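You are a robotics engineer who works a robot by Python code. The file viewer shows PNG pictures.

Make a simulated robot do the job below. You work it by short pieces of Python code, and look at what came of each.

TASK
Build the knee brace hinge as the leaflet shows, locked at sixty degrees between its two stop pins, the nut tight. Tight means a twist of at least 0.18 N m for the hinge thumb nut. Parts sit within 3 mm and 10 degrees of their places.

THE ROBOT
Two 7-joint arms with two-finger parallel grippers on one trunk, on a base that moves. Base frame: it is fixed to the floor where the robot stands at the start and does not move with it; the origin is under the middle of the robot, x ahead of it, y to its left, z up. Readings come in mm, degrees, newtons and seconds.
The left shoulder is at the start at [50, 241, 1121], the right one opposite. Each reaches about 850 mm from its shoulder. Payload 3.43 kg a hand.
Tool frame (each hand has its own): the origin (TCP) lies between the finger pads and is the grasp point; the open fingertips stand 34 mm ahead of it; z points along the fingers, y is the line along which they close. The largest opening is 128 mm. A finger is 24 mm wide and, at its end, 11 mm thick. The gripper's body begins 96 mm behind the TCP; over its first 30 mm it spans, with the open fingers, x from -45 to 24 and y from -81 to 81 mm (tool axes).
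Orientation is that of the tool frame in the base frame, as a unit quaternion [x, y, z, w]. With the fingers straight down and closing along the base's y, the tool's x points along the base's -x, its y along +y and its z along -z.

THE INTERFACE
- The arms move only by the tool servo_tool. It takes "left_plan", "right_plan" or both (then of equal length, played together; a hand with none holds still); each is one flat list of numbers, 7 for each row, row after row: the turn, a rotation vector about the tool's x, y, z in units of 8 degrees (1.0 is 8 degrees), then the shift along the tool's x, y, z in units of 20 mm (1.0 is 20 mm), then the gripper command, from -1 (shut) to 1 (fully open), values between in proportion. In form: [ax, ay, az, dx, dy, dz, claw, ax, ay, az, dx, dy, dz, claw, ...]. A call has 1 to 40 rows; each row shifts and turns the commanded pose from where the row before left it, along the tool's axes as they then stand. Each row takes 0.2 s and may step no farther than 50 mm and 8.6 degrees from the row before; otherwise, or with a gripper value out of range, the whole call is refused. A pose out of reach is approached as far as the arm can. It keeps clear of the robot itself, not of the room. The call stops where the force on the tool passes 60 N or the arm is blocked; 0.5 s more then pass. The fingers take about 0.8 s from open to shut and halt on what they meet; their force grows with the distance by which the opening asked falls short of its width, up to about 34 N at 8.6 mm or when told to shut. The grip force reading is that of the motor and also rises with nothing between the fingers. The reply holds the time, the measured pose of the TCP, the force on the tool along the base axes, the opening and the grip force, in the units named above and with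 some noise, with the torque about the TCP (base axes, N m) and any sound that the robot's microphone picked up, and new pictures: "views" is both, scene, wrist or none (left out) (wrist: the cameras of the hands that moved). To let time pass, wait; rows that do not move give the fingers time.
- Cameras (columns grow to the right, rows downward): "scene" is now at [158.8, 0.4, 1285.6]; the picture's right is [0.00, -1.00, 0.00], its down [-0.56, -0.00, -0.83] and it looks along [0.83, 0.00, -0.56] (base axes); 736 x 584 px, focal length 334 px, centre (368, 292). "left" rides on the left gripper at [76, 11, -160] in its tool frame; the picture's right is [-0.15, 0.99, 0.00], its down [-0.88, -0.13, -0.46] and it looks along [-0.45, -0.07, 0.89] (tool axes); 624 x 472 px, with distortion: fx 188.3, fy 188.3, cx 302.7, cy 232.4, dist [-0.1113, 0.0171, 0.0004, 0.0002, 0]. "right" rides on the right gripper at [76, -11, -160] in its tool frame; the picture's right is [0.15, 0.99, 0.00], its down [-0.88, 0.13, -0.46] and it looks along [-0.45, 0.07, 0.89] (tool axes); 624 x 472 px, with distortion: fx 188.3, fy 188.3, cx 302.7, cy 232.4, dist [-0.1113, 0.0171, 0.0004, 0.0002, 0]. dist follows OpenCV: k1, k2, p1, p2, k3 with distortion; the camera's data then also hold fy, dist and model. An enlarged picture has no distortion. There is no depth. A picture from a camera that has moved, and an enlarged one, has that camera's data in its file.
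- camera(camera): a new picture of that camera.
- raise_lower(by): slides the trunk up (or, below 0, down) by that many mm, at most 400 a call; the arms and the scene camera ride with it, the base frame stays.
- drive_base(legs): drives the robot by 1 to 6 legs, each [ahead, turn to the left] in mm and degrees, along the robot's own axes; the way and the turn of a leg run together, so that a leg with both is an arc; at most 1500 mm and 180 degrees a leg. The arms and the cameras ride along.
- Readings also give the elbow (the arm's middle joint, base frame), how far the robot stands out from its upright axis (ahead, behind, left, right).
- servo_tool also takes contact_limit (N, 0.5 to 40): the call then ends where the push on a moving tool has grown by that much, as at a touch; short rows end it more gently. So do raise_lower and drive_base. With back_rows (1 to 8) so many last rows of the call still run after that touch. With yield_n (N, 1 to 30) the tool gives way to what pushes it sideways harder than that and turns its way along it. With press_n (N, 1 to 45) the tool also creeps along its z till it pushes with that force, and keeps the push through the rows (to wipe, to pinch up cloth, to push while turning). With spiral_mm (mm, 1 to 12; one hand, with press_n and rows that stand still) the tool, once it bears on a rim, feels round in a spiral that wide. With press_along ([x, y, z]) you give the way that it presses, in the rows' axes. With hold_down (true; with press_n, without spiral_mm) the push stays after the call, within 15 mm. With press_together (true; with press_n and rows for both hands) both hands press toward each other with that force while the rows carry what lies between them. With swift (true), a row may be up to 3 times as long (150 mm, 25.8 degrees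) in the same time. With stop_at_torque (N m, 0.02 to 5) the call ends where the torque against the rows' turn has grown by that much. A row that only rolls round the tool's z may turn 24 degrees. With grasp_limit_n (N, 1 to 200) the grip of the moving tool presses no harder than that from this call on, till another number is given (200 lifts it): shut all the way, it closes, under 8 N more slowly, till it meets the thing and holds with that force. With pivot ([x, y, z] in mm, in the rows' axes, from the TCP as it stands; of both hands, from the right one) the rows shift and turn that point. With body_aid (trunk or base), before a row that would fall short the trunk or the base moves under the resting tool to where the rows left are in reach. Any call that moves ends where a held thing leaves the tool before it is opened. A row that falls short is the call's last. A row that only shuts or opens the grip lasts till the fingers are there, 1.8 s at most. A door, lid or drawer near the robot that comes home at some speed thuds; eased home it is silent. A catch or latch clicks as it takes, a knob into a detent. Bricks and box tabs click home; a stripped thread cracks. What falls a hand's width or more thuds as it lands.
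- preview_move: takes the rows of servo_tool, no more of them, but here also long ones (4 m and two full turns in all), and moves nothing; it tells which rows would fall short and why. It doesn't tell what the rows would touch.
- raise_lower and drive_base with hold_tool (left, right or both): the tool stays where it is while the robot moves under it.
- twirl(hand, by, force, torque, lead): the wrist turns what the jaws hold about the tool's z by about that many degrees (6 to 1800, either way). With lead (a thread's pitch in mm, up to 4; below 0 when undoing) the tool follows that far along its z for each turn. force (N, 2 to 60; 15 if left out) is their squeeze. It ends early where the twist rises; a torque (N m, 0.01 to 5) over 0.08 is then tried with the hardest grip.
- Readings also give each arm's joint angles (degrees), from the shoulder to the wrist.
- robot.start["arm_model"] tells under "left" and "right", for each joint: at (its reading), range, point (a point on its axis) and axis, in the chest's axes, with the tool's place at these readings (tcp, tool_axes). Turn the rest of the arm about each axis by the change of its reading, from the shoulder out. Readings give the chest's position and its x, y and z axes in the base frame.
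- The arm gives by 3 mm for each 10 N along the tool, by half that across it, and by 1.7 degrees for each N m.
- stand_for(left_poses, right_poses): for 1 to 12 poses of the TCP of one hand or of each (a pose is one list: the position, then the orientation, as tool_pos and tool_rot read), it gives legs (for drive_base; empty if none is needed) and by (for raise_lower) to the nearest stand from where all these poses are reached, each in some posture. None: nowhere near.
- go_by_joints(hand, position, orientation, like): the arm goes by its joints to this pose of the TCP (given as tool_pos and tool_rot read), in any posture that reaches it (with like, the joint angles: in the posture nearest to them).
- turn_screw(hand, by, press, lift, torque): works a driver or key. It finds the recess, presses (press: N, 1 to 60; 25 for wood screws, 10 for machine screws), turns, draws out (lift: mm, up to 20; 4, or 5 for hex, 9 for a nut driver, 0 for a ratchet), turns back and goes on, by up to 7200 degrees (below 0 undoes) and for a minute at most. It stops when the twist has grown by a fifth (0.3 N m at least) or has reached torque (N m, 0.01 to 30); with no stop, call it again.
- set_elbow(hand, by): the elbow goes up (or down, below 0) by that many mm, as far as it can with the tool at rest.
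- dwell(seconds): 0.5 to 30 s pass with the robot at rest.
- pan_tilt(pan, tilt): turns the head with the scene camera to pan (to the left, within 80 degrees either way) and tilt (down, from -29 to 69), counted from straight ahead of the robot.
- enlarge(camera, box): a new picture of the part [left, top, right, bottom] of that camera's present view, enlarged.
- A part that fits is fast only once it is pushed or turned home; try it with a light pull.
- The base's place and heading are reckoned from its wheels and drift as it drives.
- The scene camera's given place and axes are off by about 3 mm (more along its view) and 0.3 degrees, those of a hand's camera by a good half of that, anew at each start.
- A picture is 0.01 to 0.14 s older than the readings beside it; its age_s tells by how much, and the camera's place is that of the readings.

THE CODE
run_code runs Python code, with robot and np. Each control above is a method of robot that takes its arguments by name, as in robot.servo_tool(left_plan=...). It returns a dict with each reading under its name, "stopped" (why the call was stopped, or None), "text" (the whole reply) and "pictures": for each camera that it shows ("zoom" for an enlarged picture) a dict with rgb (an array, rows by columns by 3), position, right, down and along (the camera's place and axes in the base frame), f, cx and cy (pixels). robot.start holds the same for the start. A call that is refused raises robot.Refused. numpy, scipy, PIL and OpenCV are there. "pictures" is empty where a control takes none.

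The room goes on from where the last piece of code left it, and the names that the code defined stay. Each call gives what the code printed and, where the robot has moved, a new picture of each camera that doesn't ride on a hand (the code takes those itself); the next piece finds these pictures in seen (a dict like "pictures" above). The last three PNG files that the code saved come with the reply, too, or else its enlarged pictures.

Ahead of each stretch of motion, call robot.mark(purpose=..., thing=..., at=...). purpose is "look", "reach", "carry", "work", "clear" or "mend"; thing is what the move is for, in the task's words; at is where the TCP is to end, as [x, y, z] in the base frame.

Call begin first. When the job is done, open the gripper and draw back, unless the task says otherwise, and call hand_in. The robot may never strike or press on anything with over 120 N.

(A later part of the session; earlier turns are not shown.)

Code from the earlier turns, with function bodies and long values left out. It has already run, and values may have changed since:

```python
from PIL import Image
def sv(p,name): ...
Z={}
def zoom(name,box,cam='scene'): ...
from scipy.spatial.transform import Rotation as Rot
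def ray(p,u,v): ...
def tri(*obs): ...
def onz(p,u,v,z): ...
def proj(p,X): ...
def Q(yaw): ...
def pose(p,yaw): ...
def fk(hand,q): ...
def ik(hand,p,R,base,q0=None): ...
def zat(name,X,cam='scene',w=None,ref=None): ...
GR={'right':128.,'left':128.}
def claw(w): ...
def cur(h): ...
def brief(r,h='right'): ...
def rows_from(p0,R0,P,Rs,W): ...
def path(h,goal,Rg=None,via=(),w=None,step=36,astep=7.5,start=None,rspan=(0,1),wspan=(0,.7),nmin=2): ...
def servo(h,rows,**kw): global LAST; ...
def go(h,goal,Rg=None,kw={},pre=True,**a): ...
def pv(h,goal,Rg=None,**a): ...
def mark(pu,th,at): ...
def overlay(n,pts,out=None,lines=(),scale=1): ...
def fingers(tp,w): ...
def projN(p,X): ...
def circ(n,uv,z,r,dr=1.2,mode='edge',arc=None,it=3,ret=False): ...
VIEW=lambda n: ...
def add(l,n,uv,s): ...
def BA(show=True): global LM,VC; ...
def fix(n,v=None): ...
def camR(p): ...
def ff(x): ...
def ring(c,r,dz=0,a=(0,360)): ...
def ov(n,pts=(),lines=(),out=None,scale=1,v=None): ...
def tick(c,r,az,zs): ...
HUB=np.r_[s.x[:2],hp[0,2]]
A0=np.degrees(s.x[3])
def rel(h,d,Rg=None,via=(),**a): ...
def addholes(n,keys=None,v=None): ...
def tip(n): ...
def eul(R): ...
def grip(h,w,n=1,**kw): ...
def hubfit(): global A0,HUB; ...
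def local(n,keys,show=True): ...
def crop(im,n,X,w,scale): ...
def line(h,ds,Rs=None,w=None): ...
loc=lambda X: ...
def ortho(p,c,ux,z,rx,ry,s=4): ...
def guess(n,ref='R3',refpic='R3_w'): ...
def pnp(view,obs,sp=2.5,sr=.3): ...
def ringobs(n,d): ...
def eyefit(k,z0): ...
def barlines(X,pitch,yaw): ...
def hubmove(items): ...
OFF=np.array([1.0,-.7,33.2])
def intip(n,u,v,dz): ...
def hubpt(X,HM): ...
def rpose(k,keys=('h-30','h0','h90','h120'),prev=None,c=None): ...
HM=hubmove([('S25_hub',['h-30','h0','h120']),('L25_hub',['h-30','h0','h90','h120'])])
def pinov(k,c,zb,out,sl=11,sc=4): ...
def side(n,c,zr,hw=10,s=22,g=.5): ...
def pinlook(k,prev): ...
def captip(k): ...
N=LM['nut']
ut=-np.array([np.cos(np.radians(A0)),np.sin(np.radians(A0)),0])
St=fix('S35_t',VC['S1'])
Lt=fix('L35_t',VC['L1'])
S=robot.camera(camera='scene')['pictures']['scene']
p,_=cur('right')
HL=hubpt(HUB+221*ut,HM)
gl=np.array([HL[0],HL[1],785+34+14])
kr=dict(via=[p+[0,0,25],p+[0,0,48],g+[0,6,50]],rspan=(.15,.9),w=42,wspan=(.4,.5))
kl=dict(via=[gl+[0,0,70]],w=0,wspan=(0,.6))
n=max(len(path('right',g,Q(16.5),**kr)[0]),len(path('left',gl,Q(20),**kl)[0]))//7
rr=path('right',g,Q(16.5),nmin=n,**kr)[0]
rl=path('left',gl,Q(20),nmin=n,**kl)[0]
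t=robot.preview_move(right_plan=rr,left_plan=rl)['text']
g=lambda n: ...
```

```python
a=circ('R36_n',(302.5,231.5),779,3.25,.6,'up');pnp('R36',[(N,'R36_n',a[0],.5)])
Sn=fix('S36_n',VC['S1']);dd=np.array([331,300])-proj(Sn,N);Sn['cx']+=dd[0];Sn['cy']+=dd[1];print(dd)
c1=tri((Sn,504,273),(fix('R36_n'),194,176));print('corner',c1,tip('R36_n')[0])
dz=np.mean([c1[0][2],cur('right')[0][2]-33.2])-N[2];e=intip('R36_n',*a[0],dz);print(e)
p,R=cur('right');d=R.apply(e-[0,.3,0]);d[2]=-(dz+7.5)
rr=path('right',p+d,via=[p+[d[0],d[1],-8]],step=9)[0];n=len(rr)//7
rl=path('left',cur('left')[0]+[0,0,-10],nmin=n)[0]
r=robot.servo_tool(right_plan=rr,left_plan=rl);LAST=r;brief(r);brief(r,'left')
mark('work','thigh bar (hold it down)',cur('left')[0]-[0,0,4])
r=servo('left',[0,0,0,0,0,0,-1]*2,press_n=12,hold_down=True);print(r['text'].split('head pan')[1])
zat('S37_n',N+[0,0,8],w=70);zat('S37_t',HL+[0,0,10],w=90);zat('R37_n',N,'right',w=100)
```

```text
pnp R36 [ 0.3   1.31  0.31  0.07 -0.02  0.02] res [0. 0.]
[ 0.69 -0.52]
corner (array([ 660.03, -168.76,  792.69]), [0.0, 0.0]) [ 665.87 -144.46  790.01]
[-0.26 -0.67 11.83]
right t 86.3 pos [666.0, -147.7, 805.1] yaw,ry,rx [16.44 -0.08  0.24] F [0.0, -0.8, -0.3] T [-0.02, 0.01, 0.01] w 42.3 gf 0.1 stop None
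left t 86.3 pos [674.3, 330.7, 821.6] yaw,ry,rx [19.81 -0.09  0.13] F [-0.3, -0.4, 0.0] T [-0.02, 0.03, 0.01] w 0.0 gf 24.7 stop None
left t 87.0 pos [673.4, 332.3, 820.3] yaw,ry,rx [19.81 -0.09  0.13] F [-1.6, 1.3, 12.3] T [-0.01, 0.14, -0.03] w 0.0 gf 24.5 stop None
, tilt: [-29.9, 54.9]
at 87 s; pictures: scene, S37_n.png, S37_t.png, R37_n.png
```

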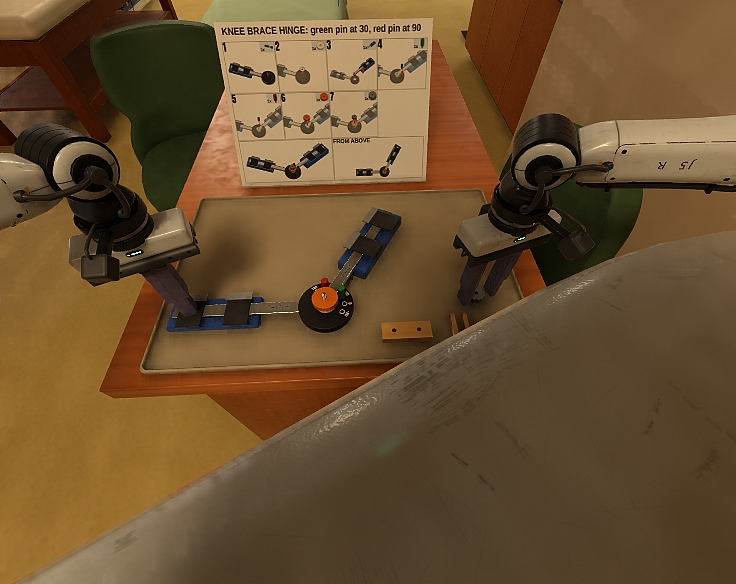

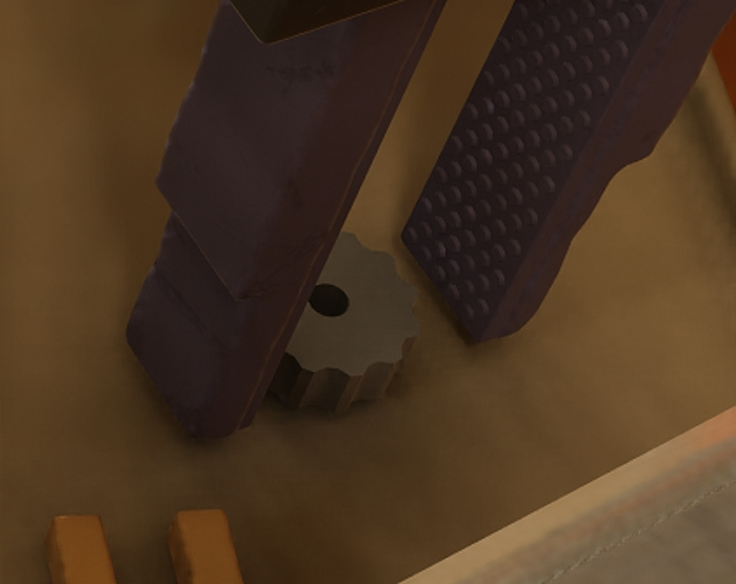

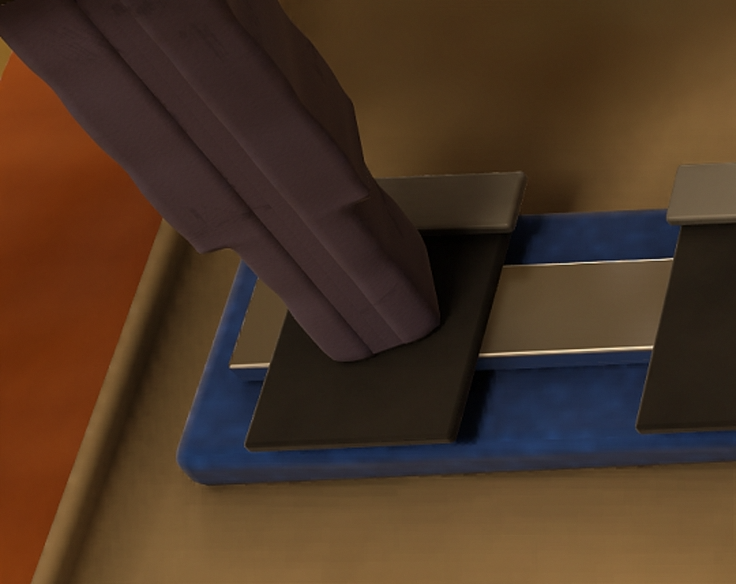

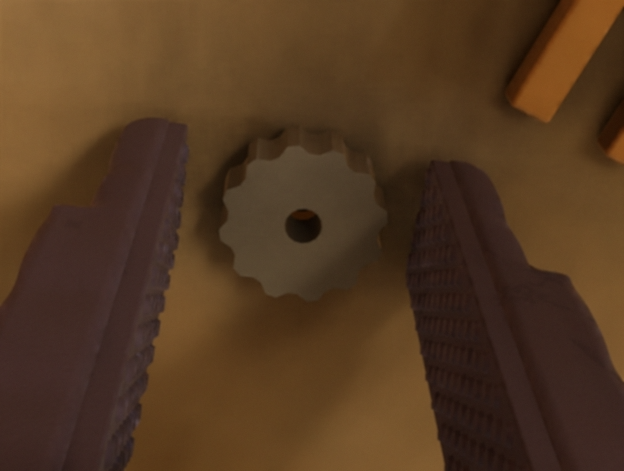

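```python
mark('reach','hinge thumb nut',cur('right')[0])
r=grip('right',0,grasp_limit_n=24)
zat('R38_n',N,'right',w=100);zat('L38_hub',HUB+[0,0,20],'left',w=100);zat('S38_hub',HUB+[5,0,20],w=80)
if 26<r['right_width']<31.5:
    p,_=cur('right');g=hubpt(HUB,HM)+[.8,-1.0,0];g[2]=p[2]+56
    k=dict(via=[p+[0,0,22],p+[0,0,72],g+[0,-6,17]],rspan=(.15,.9))
    t=robot.preview_move(right_plan=path('right',g,Q(62),**k)[0])['text'];print(t)
    if 'every row is in reach' in t:
        mark('carry','hinge thumb nut',g-[0,0,7])
        r=go('right',g,Q(62),**k);print(r['text'])
        zat('S39_hub',HUB+[5,0,20],w=80);zat('L39_hub',HUB+[0,0,25],'left',w=110);zat('R39_hub',HUB+[0,0,20],'right',w=115)
```

```text
right t 88.8 pos [666.5, -147.4, 806.6] yaw,ry,rx [16.33 -0.18  0.37] F [-0.1, -0.7, 1.1] T [-0.01, 0.01, -0.03] w 29.0 gf 22.2 stop None
every row is in reach
right t 91.9 pos [663.8, 109.7, 862.0] yaw,ry,rx [62.26  0.02 -0.41] F [0.6, -0.1, -0.2] T [0.0, -0.02, 0.01] w 29.0 gf 22.2 stop None
clock: 91.9
left_tool_pos: [673.5, 332.3, 820.3]
left_tool_rot: [-0.171, 0.985, 0.001, 0.002]
left_force: [0.4, 0.5, 12.5]
left_still pressing with: 12
left_ft_torque: [-0.01, 0.15, -0.01]
left_width: 0.0
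left_grip_force: 24.4
left_joint angles: [88.9, 16.7, -99.2, 75.2, -88.7, 80.5, -126.5]
left_elbow: [413.4, 476.6, 1102.5]
right_tool_pos: [663.8, 109.7, 862.0]
right_tool_rot: [-0.517, 0.856, -0.003, -0.002]
right_force: [0.6, -0.1, -0.2]
right_ft_torque: [0.0, -0.02, 0.01]
right_width: 29.0
right_grip_force: 22.2
right_joint angles: [88.8, 35.5, -91.6, 107.7, -91.5, 88.3, -145.3]
right_elbow: [682.9, -188.2, 1107.5]
right joints allow a turn about the tool's z of: [310.0, -20.0]
trunk travel left (down, up): [-285.0, 116.0]
robot x, y, heading: [227.5, 50.7, 25.0]
stands out: [571.0, 280.0, 378.0, 463.0]
chest position: [225.1, 47.6, 1112.7]
chest axes: [[0.908, 0.4189, 0.001], [-0.4189, 0.908, 0.0001], [-0.0009, -0.0005, 1.0]]
head pan, tilt: [-29.9, 54.9]
at 92 s; pictures: scene, S39_hub.png, L39_hub.png, R39_hub.png
```

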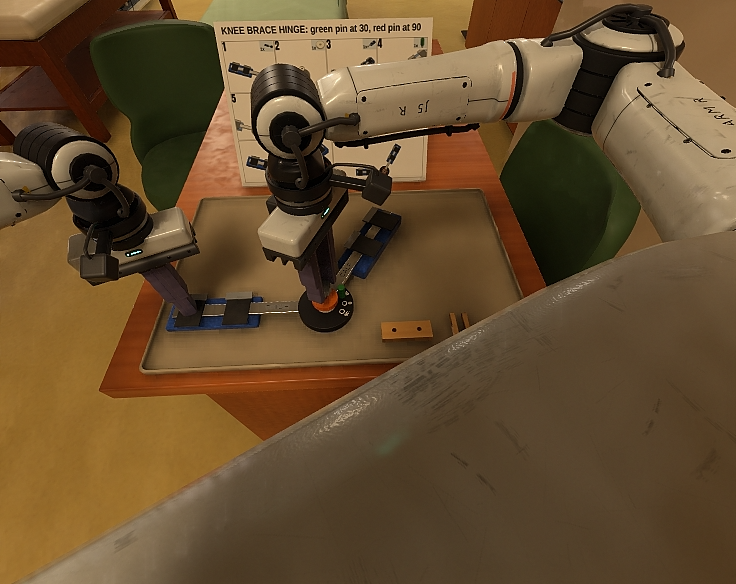

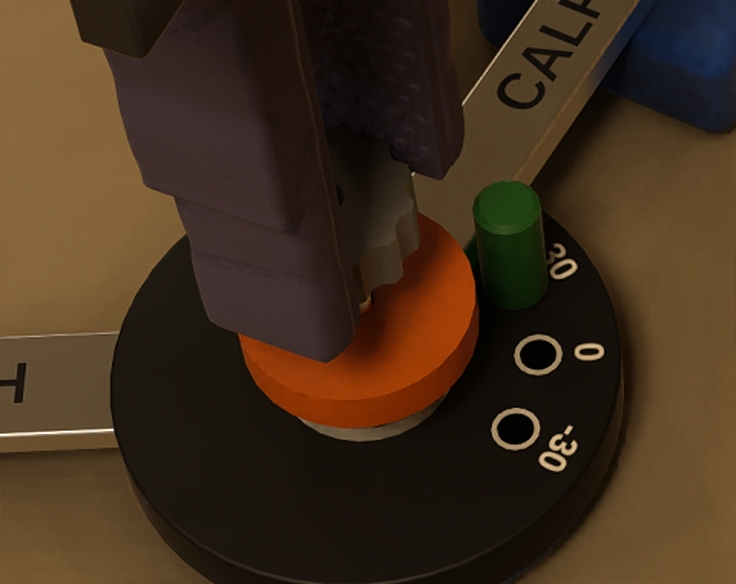

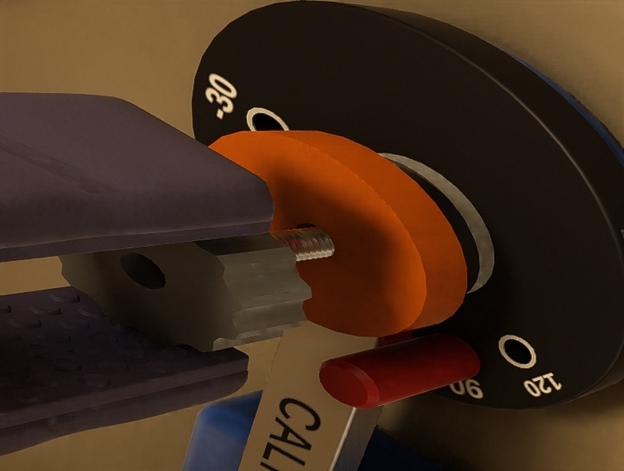

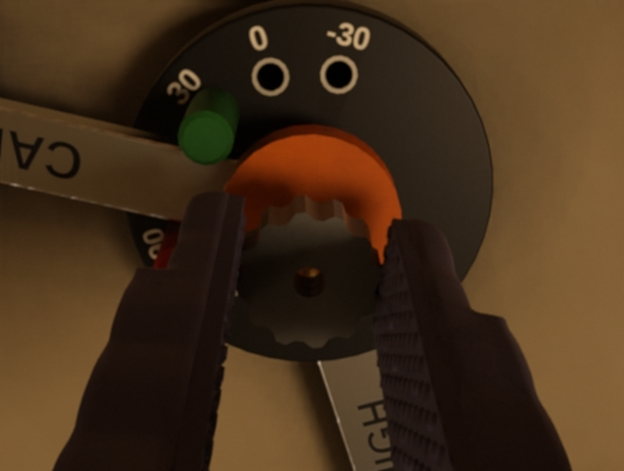

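```python
overlay('L38_hub',[],'o1.png',scale=2);overlay('R39_hub',[],'o2.png',scale=2);overlay('S38_hub',[],'o3.png',scale=2);
```

```text
at 92 s; pictures: o1.png, o2.png, o3.png
```

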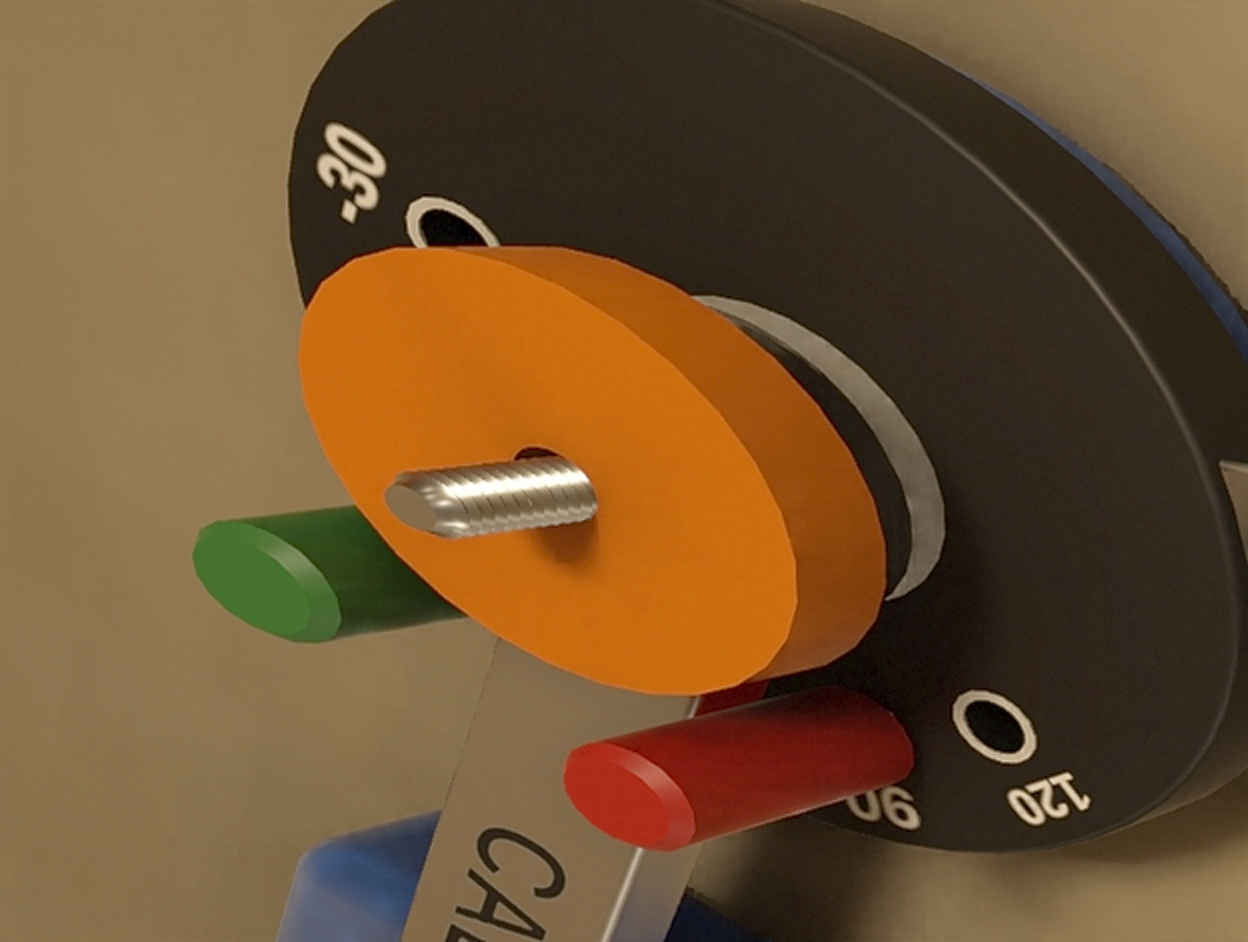

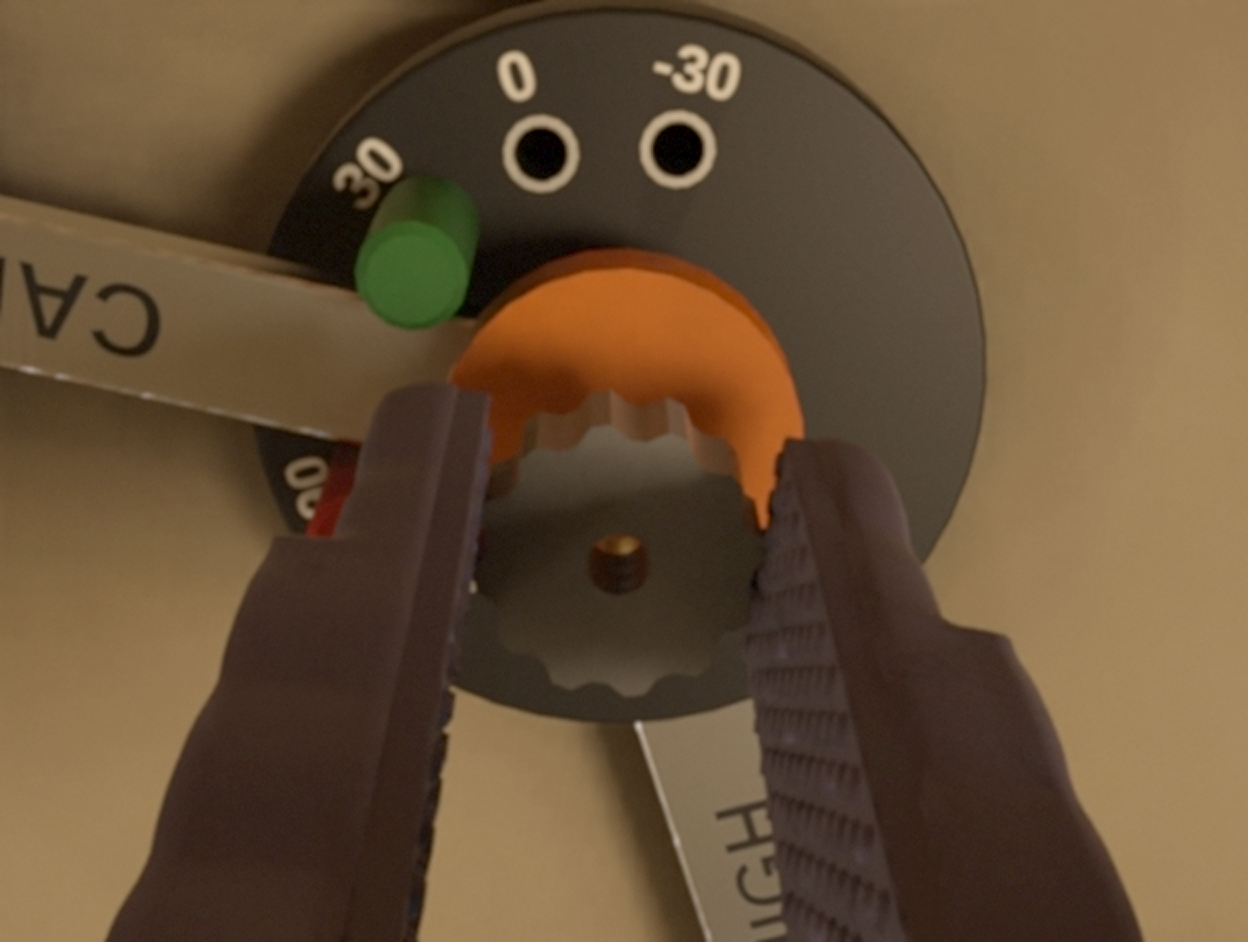

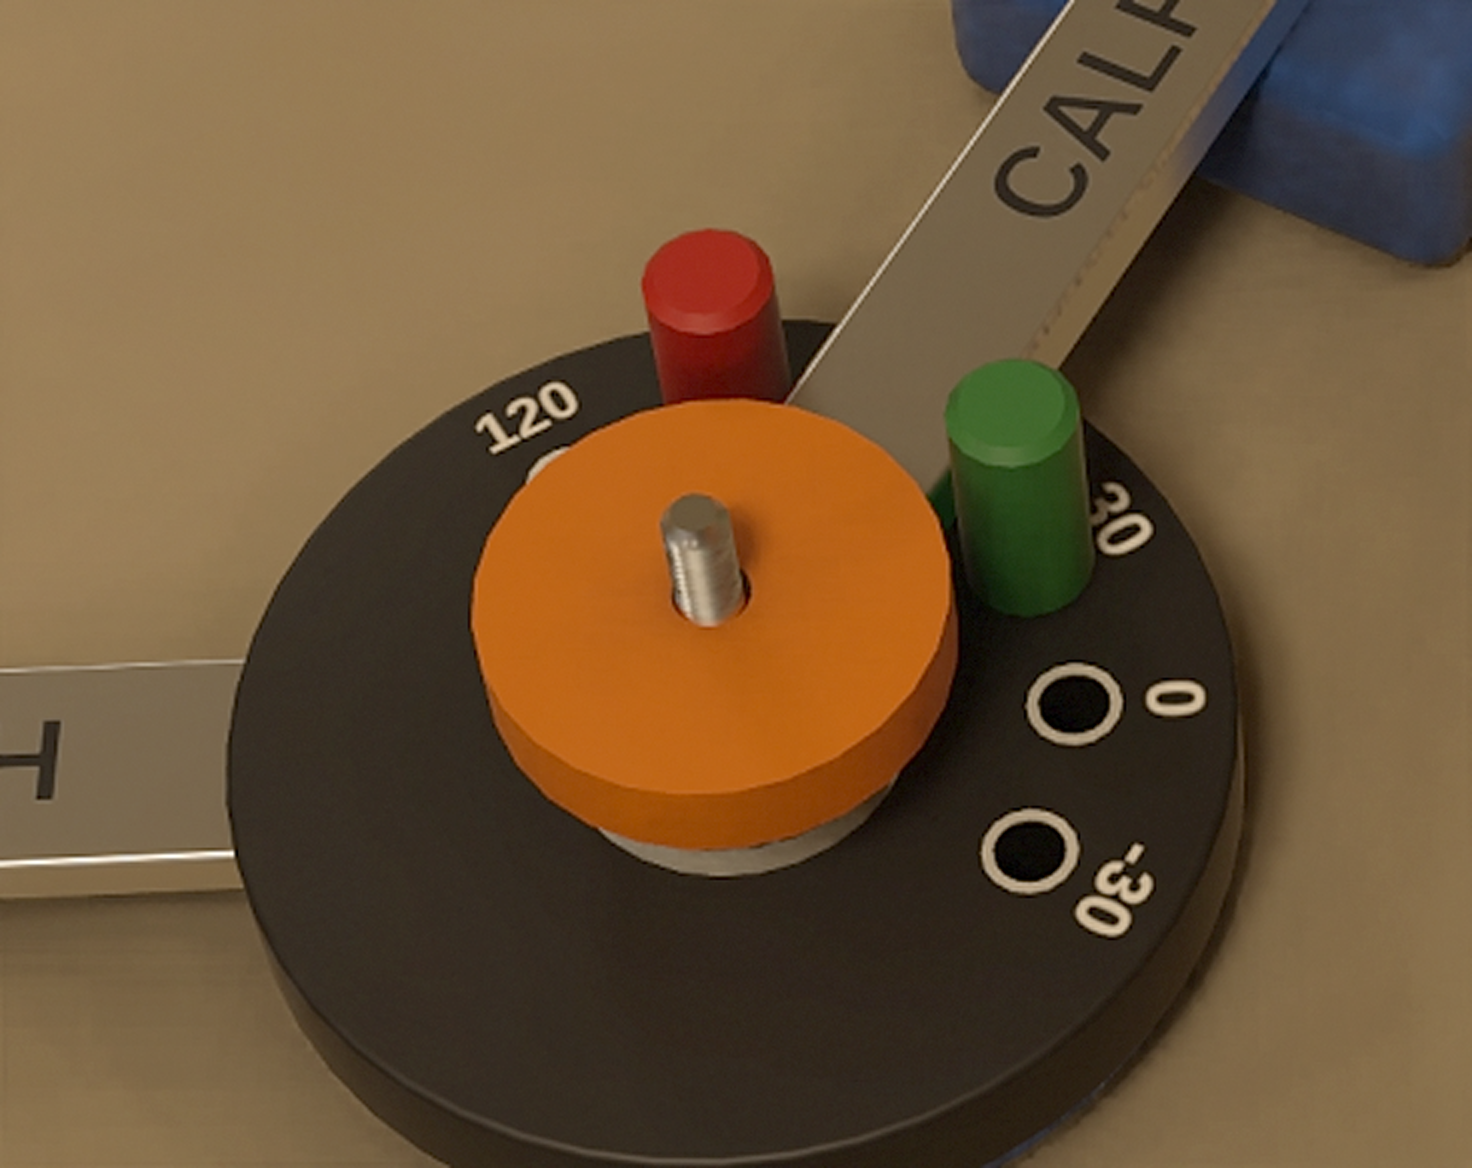

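```python
local('S38_hub',['h-30','h0'])
def lobs(n,a,b): return [('h120',n,circ(n,a,785,3.8,1.1,'ridge')[0],.6),('h-30',n,circ(n,b,785,3.8,.9,'ridge',arc=[(150,290)])[0],1.2)]
LM['top2']=np.r_[HUB[:2],818.3]
pnp('L38',lobs('L38_hub',(497,363),(227,120))+[('top2','L38_hub',(206.5,254),1.2)])
for k,a,b in[('st',(348,257),(206.5,254)),('gt',(506.5,201),(126,289)),('rt',(354,136),(311,396))]:
    LM[k],e=tri(('S38_hub*',*a),(fix('L38_hub'),*b));print(k,LM[k],e)
print(LM['gt']-LM['h30'],LM['rt']-LM['h90'])
Z['_']=fix('L38_hub');b=circ('_',(270,235),806.5,21,1,'edge',arc=[(200,400)]);a=circ('S38_hub*',(356,298),806.5,21,1,'edge',arc=[(-90,90)]);print('cap top',tri(('S38_hub*',*a[0]),(Z['_'],*b[0])),a[2],b[2])
pnp('L39',lobs('L39_hub',(517.5,351.5),(268,127))+[('rt','L39_hub',(346,383),1.2)])
o=ringobs('R39_hub',{'h0':(270,77),'h-30':(339,75)})+[('gt','R39_hub',(205,139),1.2)];pnp('R39',o)
Z['_']=fix('R39_hub');c=circ('_',proj('_',HUB),785,45.8,.8,'up',arc=[(55,85),(135,190),(300,320)]);print(c,HUB)
pnp('R39',o+[(np.r_[HUB[:2],785],'R39_hub',c[0],.6)])
Z['_']=fix('L39_hub');b=circ('_',(143,270),835,3.25,.5,'up');Z['__']=fix('R39_hub');a=circ('__',(309.5,282),835,3.25,.5,'edge')
X,e=tri(('_',*b[0]),('__',*a[0]));print(a,b,X,e,X-HUB);t,R=tip('R39_hub');print('tip',t,eul(R),'nut in tip',R.inv().apply(X-t))
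ov('L39_hub',[],[ring(X,15),ring(X,15,-11.5,(20,170)),ring(X,3.25)],'o1.png',2);ov('R39_hub',[],[ring(X,15),ring(X,15,-11.5,(170,330)),ring(X,3.25)],'o2.png',2);
```

```text
S38_hub shift px [[3.7, -1.6], [3.6, -1.6]]
pnp L38 [ 0.02 -1.06 -2.95  0.51 -0.11  0.1 ] res [ 0.  -0.4  0.8  0.7 -0.7 -0.1]
st [662.6  111.01 817.92] [0.05, 0.05]
gt [676.32  83.56 810.93] [0.51, 0.51]
rt [693.3  110.23 810.81] [0.62, 0.62]
[-0.46 -0.31 25.43] [-0.09  0.28 25.31]
cap top (array([662.15, 110.97, 806.36]), [0.01, 0.01]) 20.89726498240609 20.80785174649231
pnp L39 [-0.14 -0.67 -1.73  0.31 -0.18 -0.06] res [ 0.2 -0.7  0.8  0.5 -1.3  0.7]
pnp R39 [ 0.46  2.39  0.47  0.12 -0.07  0.02] res [-0.4  0.   0.2  0.   0.3 -0. ]
(array([308.57, 197.72]), array([662.37, 110.97, 785.  ]), np.float64(45.37981435180454), 0.026474805187618244) [662.51 111.27 785.5 ]
pnp R39 [ 0.08  1.86  1.73  0.19 -0.14 -0.03] res [-0.1 -0.2 -0.2 -0.3  0.8 -0.3 -0.1  0.8]
(array([309.2 , 282.77]), array([663.17, 112.99, 835.  ]), np.float64(3.227687503421148), 0.05228173022289062) (array([142.95, 270.83]), array([663.3 , 112.73, 835.  ]), np.float64(3.291516150060443), 0.03300838874131573) [663.17 112.94 835.16] [0.04, 0.04] [ 0.66  1.67 49.66]
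tip [662.36 111.13 827.5 ] [62.23 -0.07 -0.25] nut in tip [-1.95  0.1  -7.66]
at 92 s; pictures: o1.png, o2.png
```

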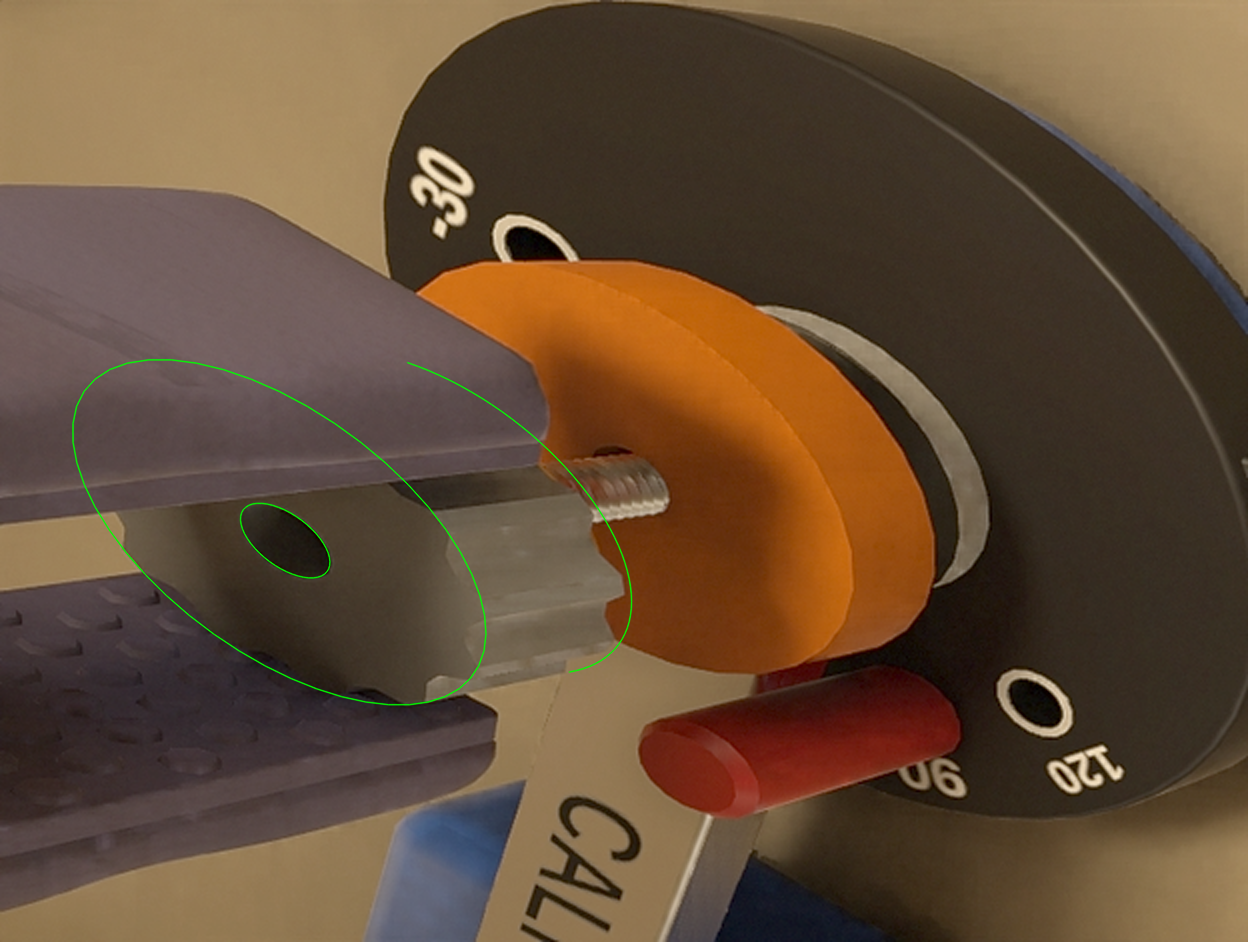

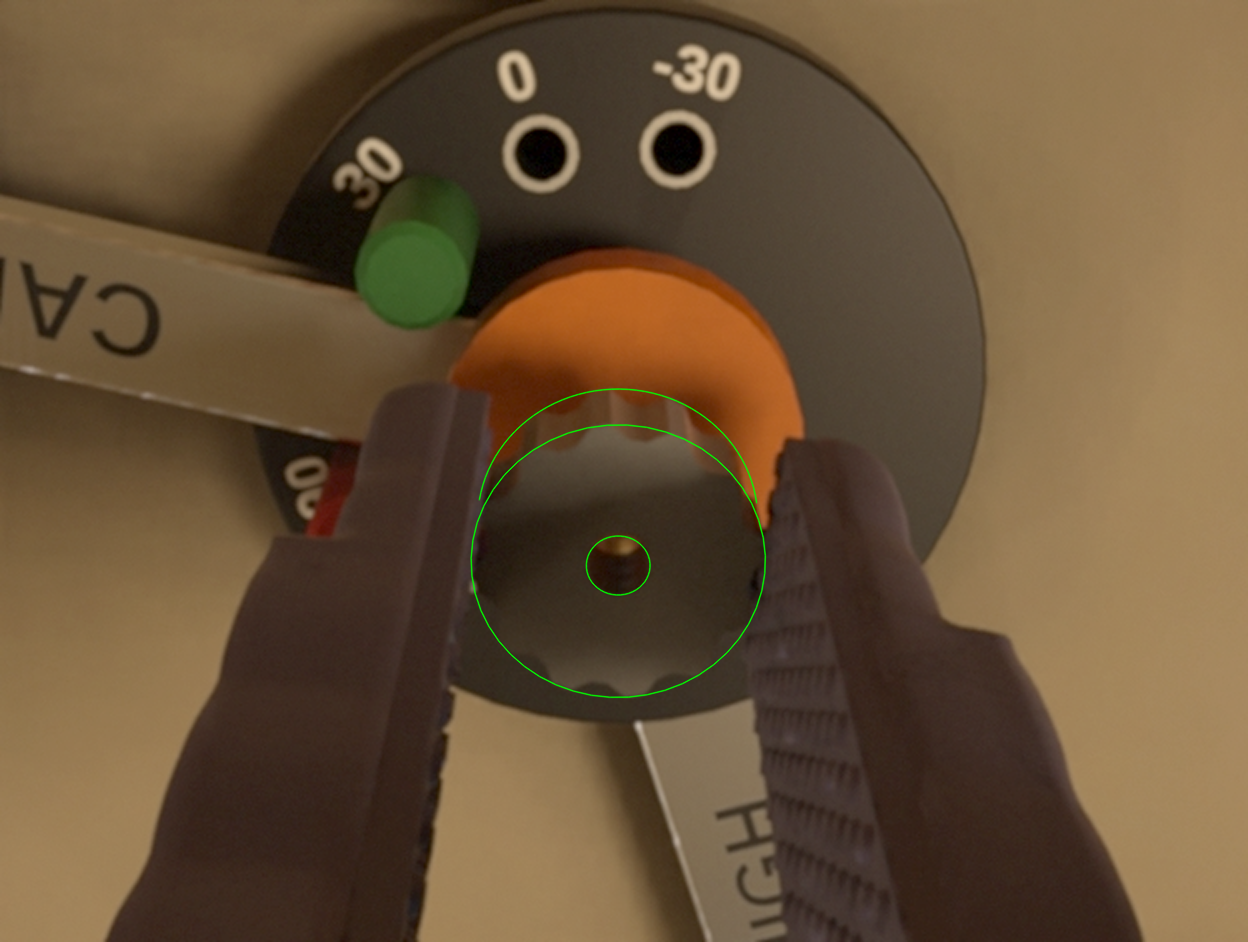

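```python
NT=R.inv().apply(X-t)
r=servo('right',line('right',[[-.3,-.9,-1.5],[-.6,-1.7,-3.3],[-.6,-1.7,-4.3]]))
def xfer(n0,uv,n1):
    a,b=Z[n0],Z[n1];return ((uv[0]-a['cx'])/a['f']*b['f']+b['cx'],(uv[1]-a['cy'])/a['f']*b['f']+b['cy'])
def lref(k):
    """left camera at rest: reuse its solved pose, align by the 120 ring"""
    n=f'L{k}_hub';zat(n,HUB+[0,0,25],'left',w=110);p=dict(fix('L39_hub'))
    for q in('rgb','f','cx','cy'):p[q]=Z[n][q]
    u0=np.array(xfer('L39_hub',circ('L39_hub',(517.5,351.5),785,3.8,1.1,'ridge')[0],n));u=circ(n,u0,785,3.8,2,'ridge')[0];u,_,r_,e=circ(n,u,785,3.8,1,'ridge')
    print('left shift',u-u0,round(r_,2),round(e,2))
    if abs(r_-3.8)<.25 and e<.12:p['cx']+=u[0]-u0[0];p['cy']+=u[1]-u0[1]
    Z[n+'*']=p;return n+'*'
def nutfit(k,X0,prev):
    n=lref(k);b=circ(n,proj(n,X0),X0[2],3.25,2,'up');b=circ(n,b[0],X0[2],3.25,.5,'up')
    t,R=rpose(k,keys=('h-30','h0'),prev=prev,c=HUB+[0,0,12]);m=f'R{k}_hub'
    o=ringobs(m,{q:proj(m+'*',LM[q]) for q in('h0','h-30')});c=circ(m+'*',proj(m+'*',HUB),785,45.5,1,'up',arc=[(55,85),(135,190),(300,320)])
    pnp(f'R{k}',o+[(np.r_[HUB[:2],785],m,c[0],.6)]);X,e=tri((n,*b[0]),(fix(m),*xfer('R39_hub',(309.2,282.77),m)));print('nut',X-HUB,e,b[2:]);return X
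X=nutfit(40,X+[-.6,-1.7,-4.3],'R39')
```

```text
right t 92.6 pos [661.2, 108.2, 857.6] yaw,ry,rx [62.26  0.02 -0.41] F [0.2, 0.0, 0.2] T [0.03, 0.01, -0.02] w 29.0 gf 22.1 stop None
left shift [ 0.01 -0.09] 3.81 0.07
pnp R40 [ 0.84  1.25  1.63  0.09 -0.05 -0.03] res [ 0.4  0.1 -0.4 -0.1]
pnp R40 [ 0.57  0.57  4.    0.15 -0.07 -0.1 ] res [ 0.4 -0.4 -0.2 -0.2 -0.2  0.7]
nut [-0.45 -0.11 46.41] [0.01, 0.01] (np.float64(3.291708458195982), 0.032760027206798714)
at 93 s; pictures: scene, L40_hub.png, R40_hub.png
```

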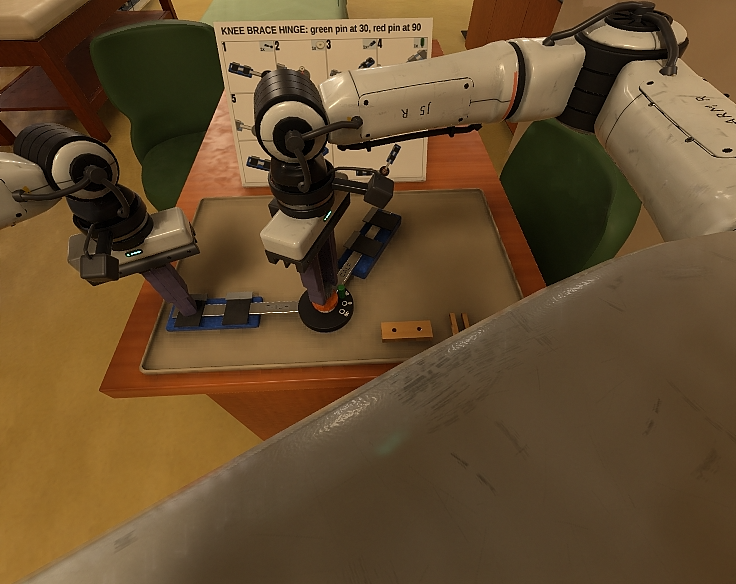

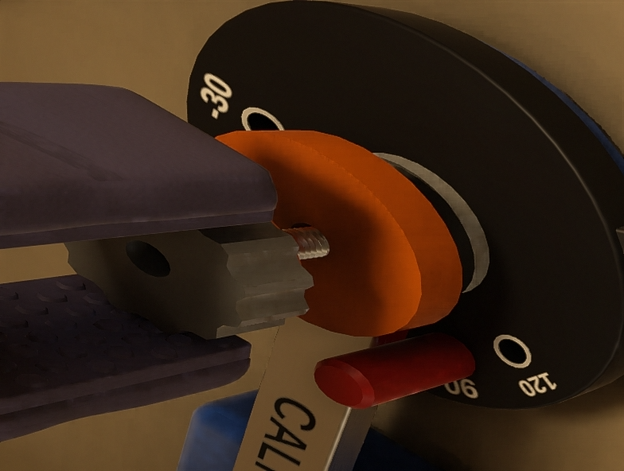

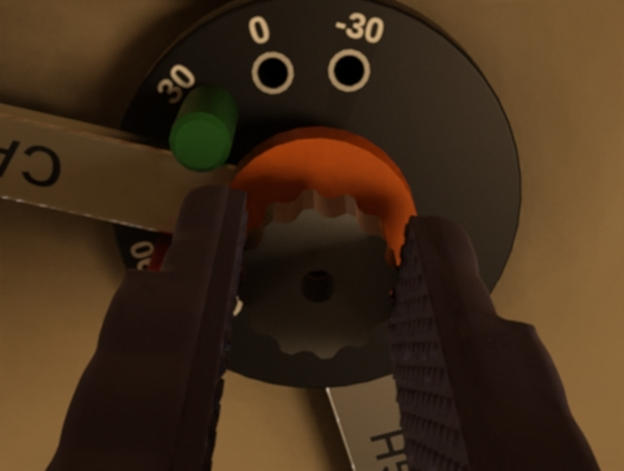

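```python
r=servo('right',line('right',[[.35,.05,-z] for z in[.8,1.8,2.8,3.8,4.8,5.8,6.8,7.8]]),contact_limit=3);print(r['text'].split('head pan')[1],r['left_force'])
X=nutfit(41,np.r_[HUB[:2],X[2]+r['right_tool_pos'][2]-858.2],'R40')
```

```text
right t 94.6 pos [661.9, 108.3, 850.6] yaw,ry,rx [62.26  0.18 -0.37] F [-1.0, 0.2, 0.9] T [-0.02, 0.03, 0.01] w 29.0 gf 22.1 stop stopped in row 7 (right hand): the force on the tool changed by as much as was asked; the commanded pose now lies on the row's line, as far along as the tool got
, tilt: [-29.9, 54.9]
stopped in row 7 (right hand): the force on the tool changed by as much as was asked; the commanded pose now lies on the row's line, as far along as the tool got [-0.2, 0.6, 12.6]
left shift [-0.2  -1.22] 3.82 0.07
pnp R41 [ 0.95  0.84  1.12  0.06 -0.06  0.01] res [ 0.2 -0.1 -0.2  0.1]
pnp R41 [ 0.86  0.42  2.42  0.1  -0.07  0.07] res [ 0.  -0.2 -0.2 -0.2  0.2  0.4]
nut [ 0.03  0.17 39.68] [0.02, 0.02] (np.float64(3.240150858637233), 0.033435028977020664)
at 95 s; pictures: scene, L41_hub.png, R41_hub.png
```

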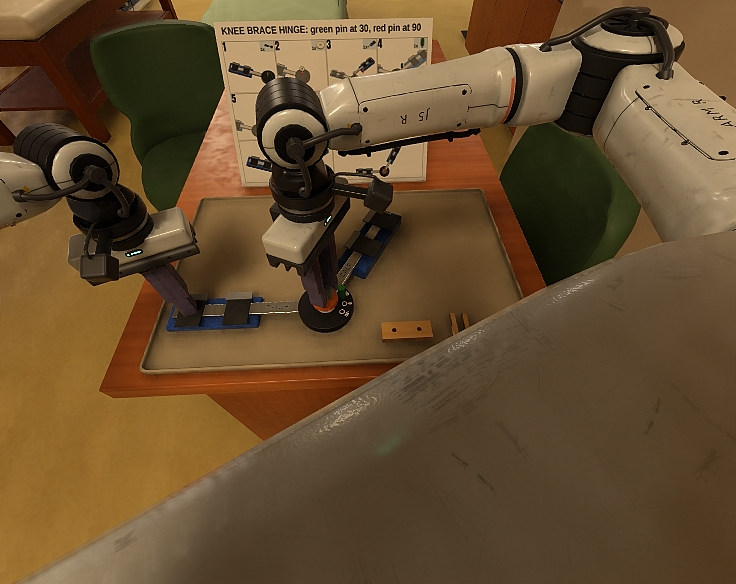

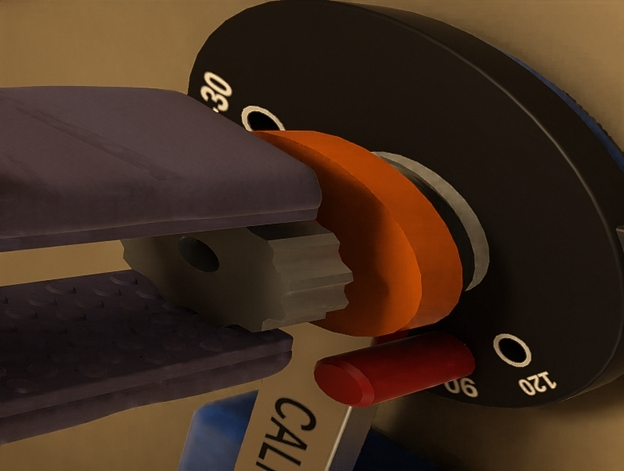

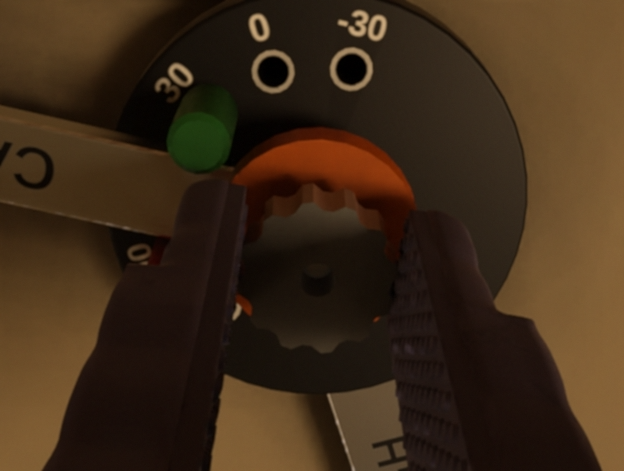

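```python
mark('work','hinge thumb nut',cur('right')[0])
steps=[5,10]+[16]*15+[10,5]
rows=[x for a in steps for x in[0,0,a/8,0,0,0,-1]]
try:
    r=servo('right',rows,press_n=4,pivot=[float(NT[0]),float(NT[1]),30.],stop_at_torque=0.15)
except robot.Refused as ex:
    print('refused',ex)
    rows=[x for a in [5]+[8.4]*31+[4.6] for x in[0,0,a/8,0,0,0,-1]]
    r=servo('right',rows,press_n=4,pivot=[float(NT[0]),float(NT[1]),30.],stop_at_torque=0.15)
print(r['text'])
lref(42);zat('S42_hub',HUB+[5,0,20],w=80);zat('R42_hub',HUB+[0,0,15],'right',w=110)
```

```text
right t 98.8 pos [664.2, 109.4, 849.7] yaw,ry,rx [152.46   0.25  -0.06] F [-0.7, -0.4, 3.4] T [-0.06, 0.07, 0.02] w 29.0 gf 23.1 stop None
clock: 98.8
left_tool_pos: [673.4, 332.2, 820.3]
left_tool_rot: [-0.172, 0.985, 0.001, 0.002]
left_force: [0.0, 0.3, 10.4]
left_still pressing with: 12
left_ft_torque: [-0.03, 0.14, -0.04]
left_width: 0.0
left_grip_force: 25.2
left_joint angles: [88.9, 16.7, -99.2, 75.2, -88.7, 80.4, -126.5]
left_elbow: [416.0, 479.1, 1105.7]
right_tool_pos: [664.2, 109.4, 849.7]
right_tool_rot: [0.971, -0.238, -0.002, 0.001]
right_force: [-0.7, -0.4, 3.4]
right_ft_torque: [-0.06, 0.07, 0.02]
right_width: 29.0
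right_grip_force: 23.1
right_joint angles: [80.2, 35.6, -83.3, 107.4, -97.1, 93.4, 123.6]
right_elbow: [677.6, -190.5, 1071.9]
right joints allow a turn about the tool's z of: [50.0, -290.0]
trunk travel left (down, up): [-284.0, 117.0]
robot x, y, heading: [227.5, 50.7, 25.0]
stands out: [570.0, 280.0, 378.0, 466.0]
chest position: [224.9, 47.6, 1112.9]
chest axes: [[0.908, 0.4189, 0.0014], [-0.4189, 0.908, 0.0], [-0.0013, -0.0005, 1.0]]
head pan, tilt: [-29.9, 54.9]
left shift [-0.53 -1.69] 3.87 0.09
at 99 s; pictures: scene, L42_hub.png, S42_hub.png, R42_hub.png
```

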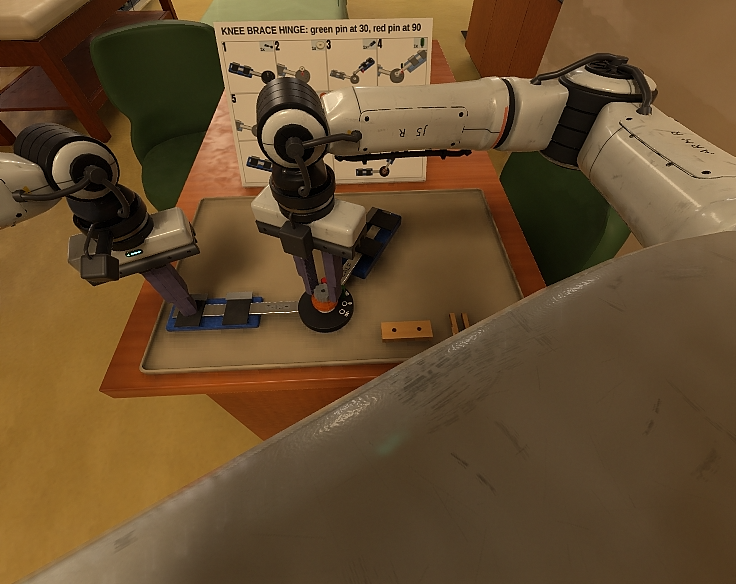

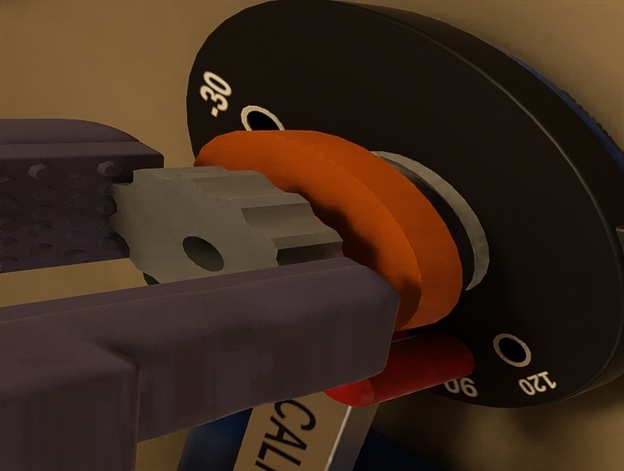

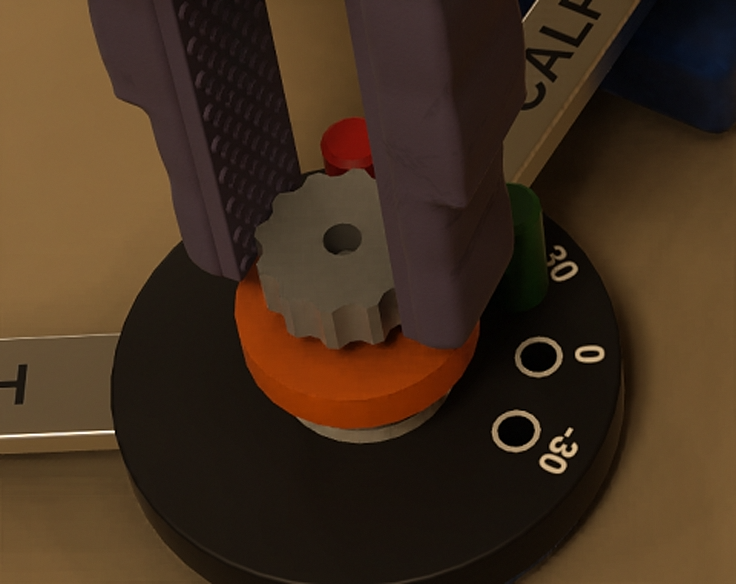

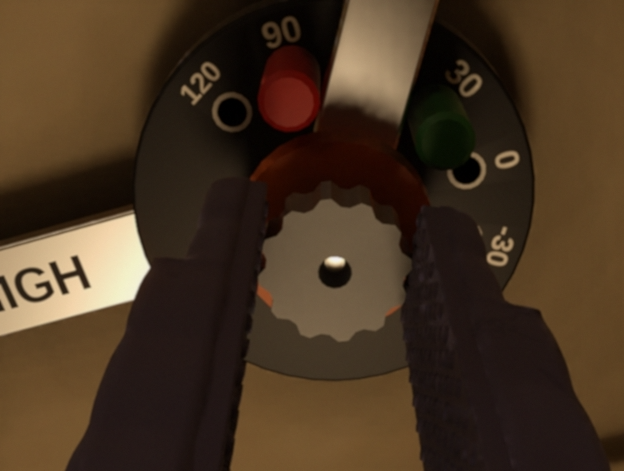

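```python
def nutz(n,uv,z0):
    b=circ(n,uv,z0,3.25,1.2,'up');b=circ(n,b[0],z0,3.25,.5,'up');o,d=ray(Z[n],*b[0])
    s=((HUB-o)[:2]@d[:2])/(d[:2]@d[:2]);P=o+s*d;print(n,'on axis',P-HUB,'z',P[2].round(2),np.round(b[2:],2));return b[0],P
local('S42_hub',['h-30','h0'])
nutz('L41_hub*',(199,254),825);b,_=nutz('L42_hub*',(203,254),825);a,_=nutz('S42_hub*',(342,239),825)
X,e=tri(('S42_hub*',*a),('L42_hub*',*b));print(X,X-HUB,e)
o=ringobs('R42_hub',{'h120':(232,112)})+[('h0','R42_hub',(466,170),1),('rt','R42_hub',(289,103),1.5),('gt','R42_hub',(444,143),1.5),(X,'R42_hub',(335,272),1)]
pnp('R42',o);t,R=tip('R42_hub');print('tip',t,t-HUB,eul(R),R.inv().apply(X-t))
```

```text
S42_hub shift px [[3.2, 0.3], [3.5, 0.4]]
L41_hub* on axis [ 0.1   0.03 39.57] z 825.07 [3.23 0.03]
L42_hub* on axis [ 0.12  0.04 38.87] z 824.36 [3.24 0.02]
S42_hub* on axis [ 0.01 -0.07 38.88] z 824.37 [3.28 0.02]
[662.63 111.21 824.27] [ 0.13 -0.06 38.77] [0.03, 0.03]
pnp R42 [1.01 3.77 3.19 0.24 0.01 0.43] res [-0.4  0.7  0.6 -0.8 -0.4  0.7  1.  -0.4 -0.5 -0.4]
tip [664.21 110.42 816.98] [ 1.7  -0.86 31.48] [152.79  -0.04   0.21] [-1.77 -0.01 -7.29]
at 99 s; pictures: none, as the robot has not moved
```

```python
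r=grip('right',38)
p,R=cur('right');d=np.array([-1.65,.83,1.0])
rows=rows_from(p,R,[p+.5*d,p+d],[R*Rot.from_euler('z',-4,degrees=True),R*Rot.from_euler('z',-12.4,degrees=True)],[38,38])
rows+=[x for a in [16]+[23]*8+[16,8] for x in[0,0,-a/8,0,0,0,claw(38)]]
r=servo('right',rows);print(r['right_joint angles'],r['left_force'])
lref(43);zat('S43_hub',HUB+[5,0,20],w=80);zat('R43_hub',HUB+[0,0,15],'right',w=110)
```

```text
right t 99.5 pos [666.6, 109.0, 848.0] yaw,ry,rx [152.34   0.14  -0.08] F [0.3, -0.4, 1.0] T [0.01, -0.01, 0.01] w 38.2 gf 0.1 stop None
right t 102.6 pos [663.6, 108.9, 849.3] yaw,ry,rx [28.71  0.08 -0.14] F [1.1, -0.4, 0.0] T [0.03, 0.01, 0.05] w 38.2 gf 0.1 stop None
[84.9, 35.7, -89.3, 107.6, -94.6, 89.2, -112.1] [-0.4, 1.0, 11.9]
left shift [-0.32 -1.5 ] 3.83 0.06
at 103 s; pictures: scene, L43_hub.png, S43_hub.png, R43_hub.png
```

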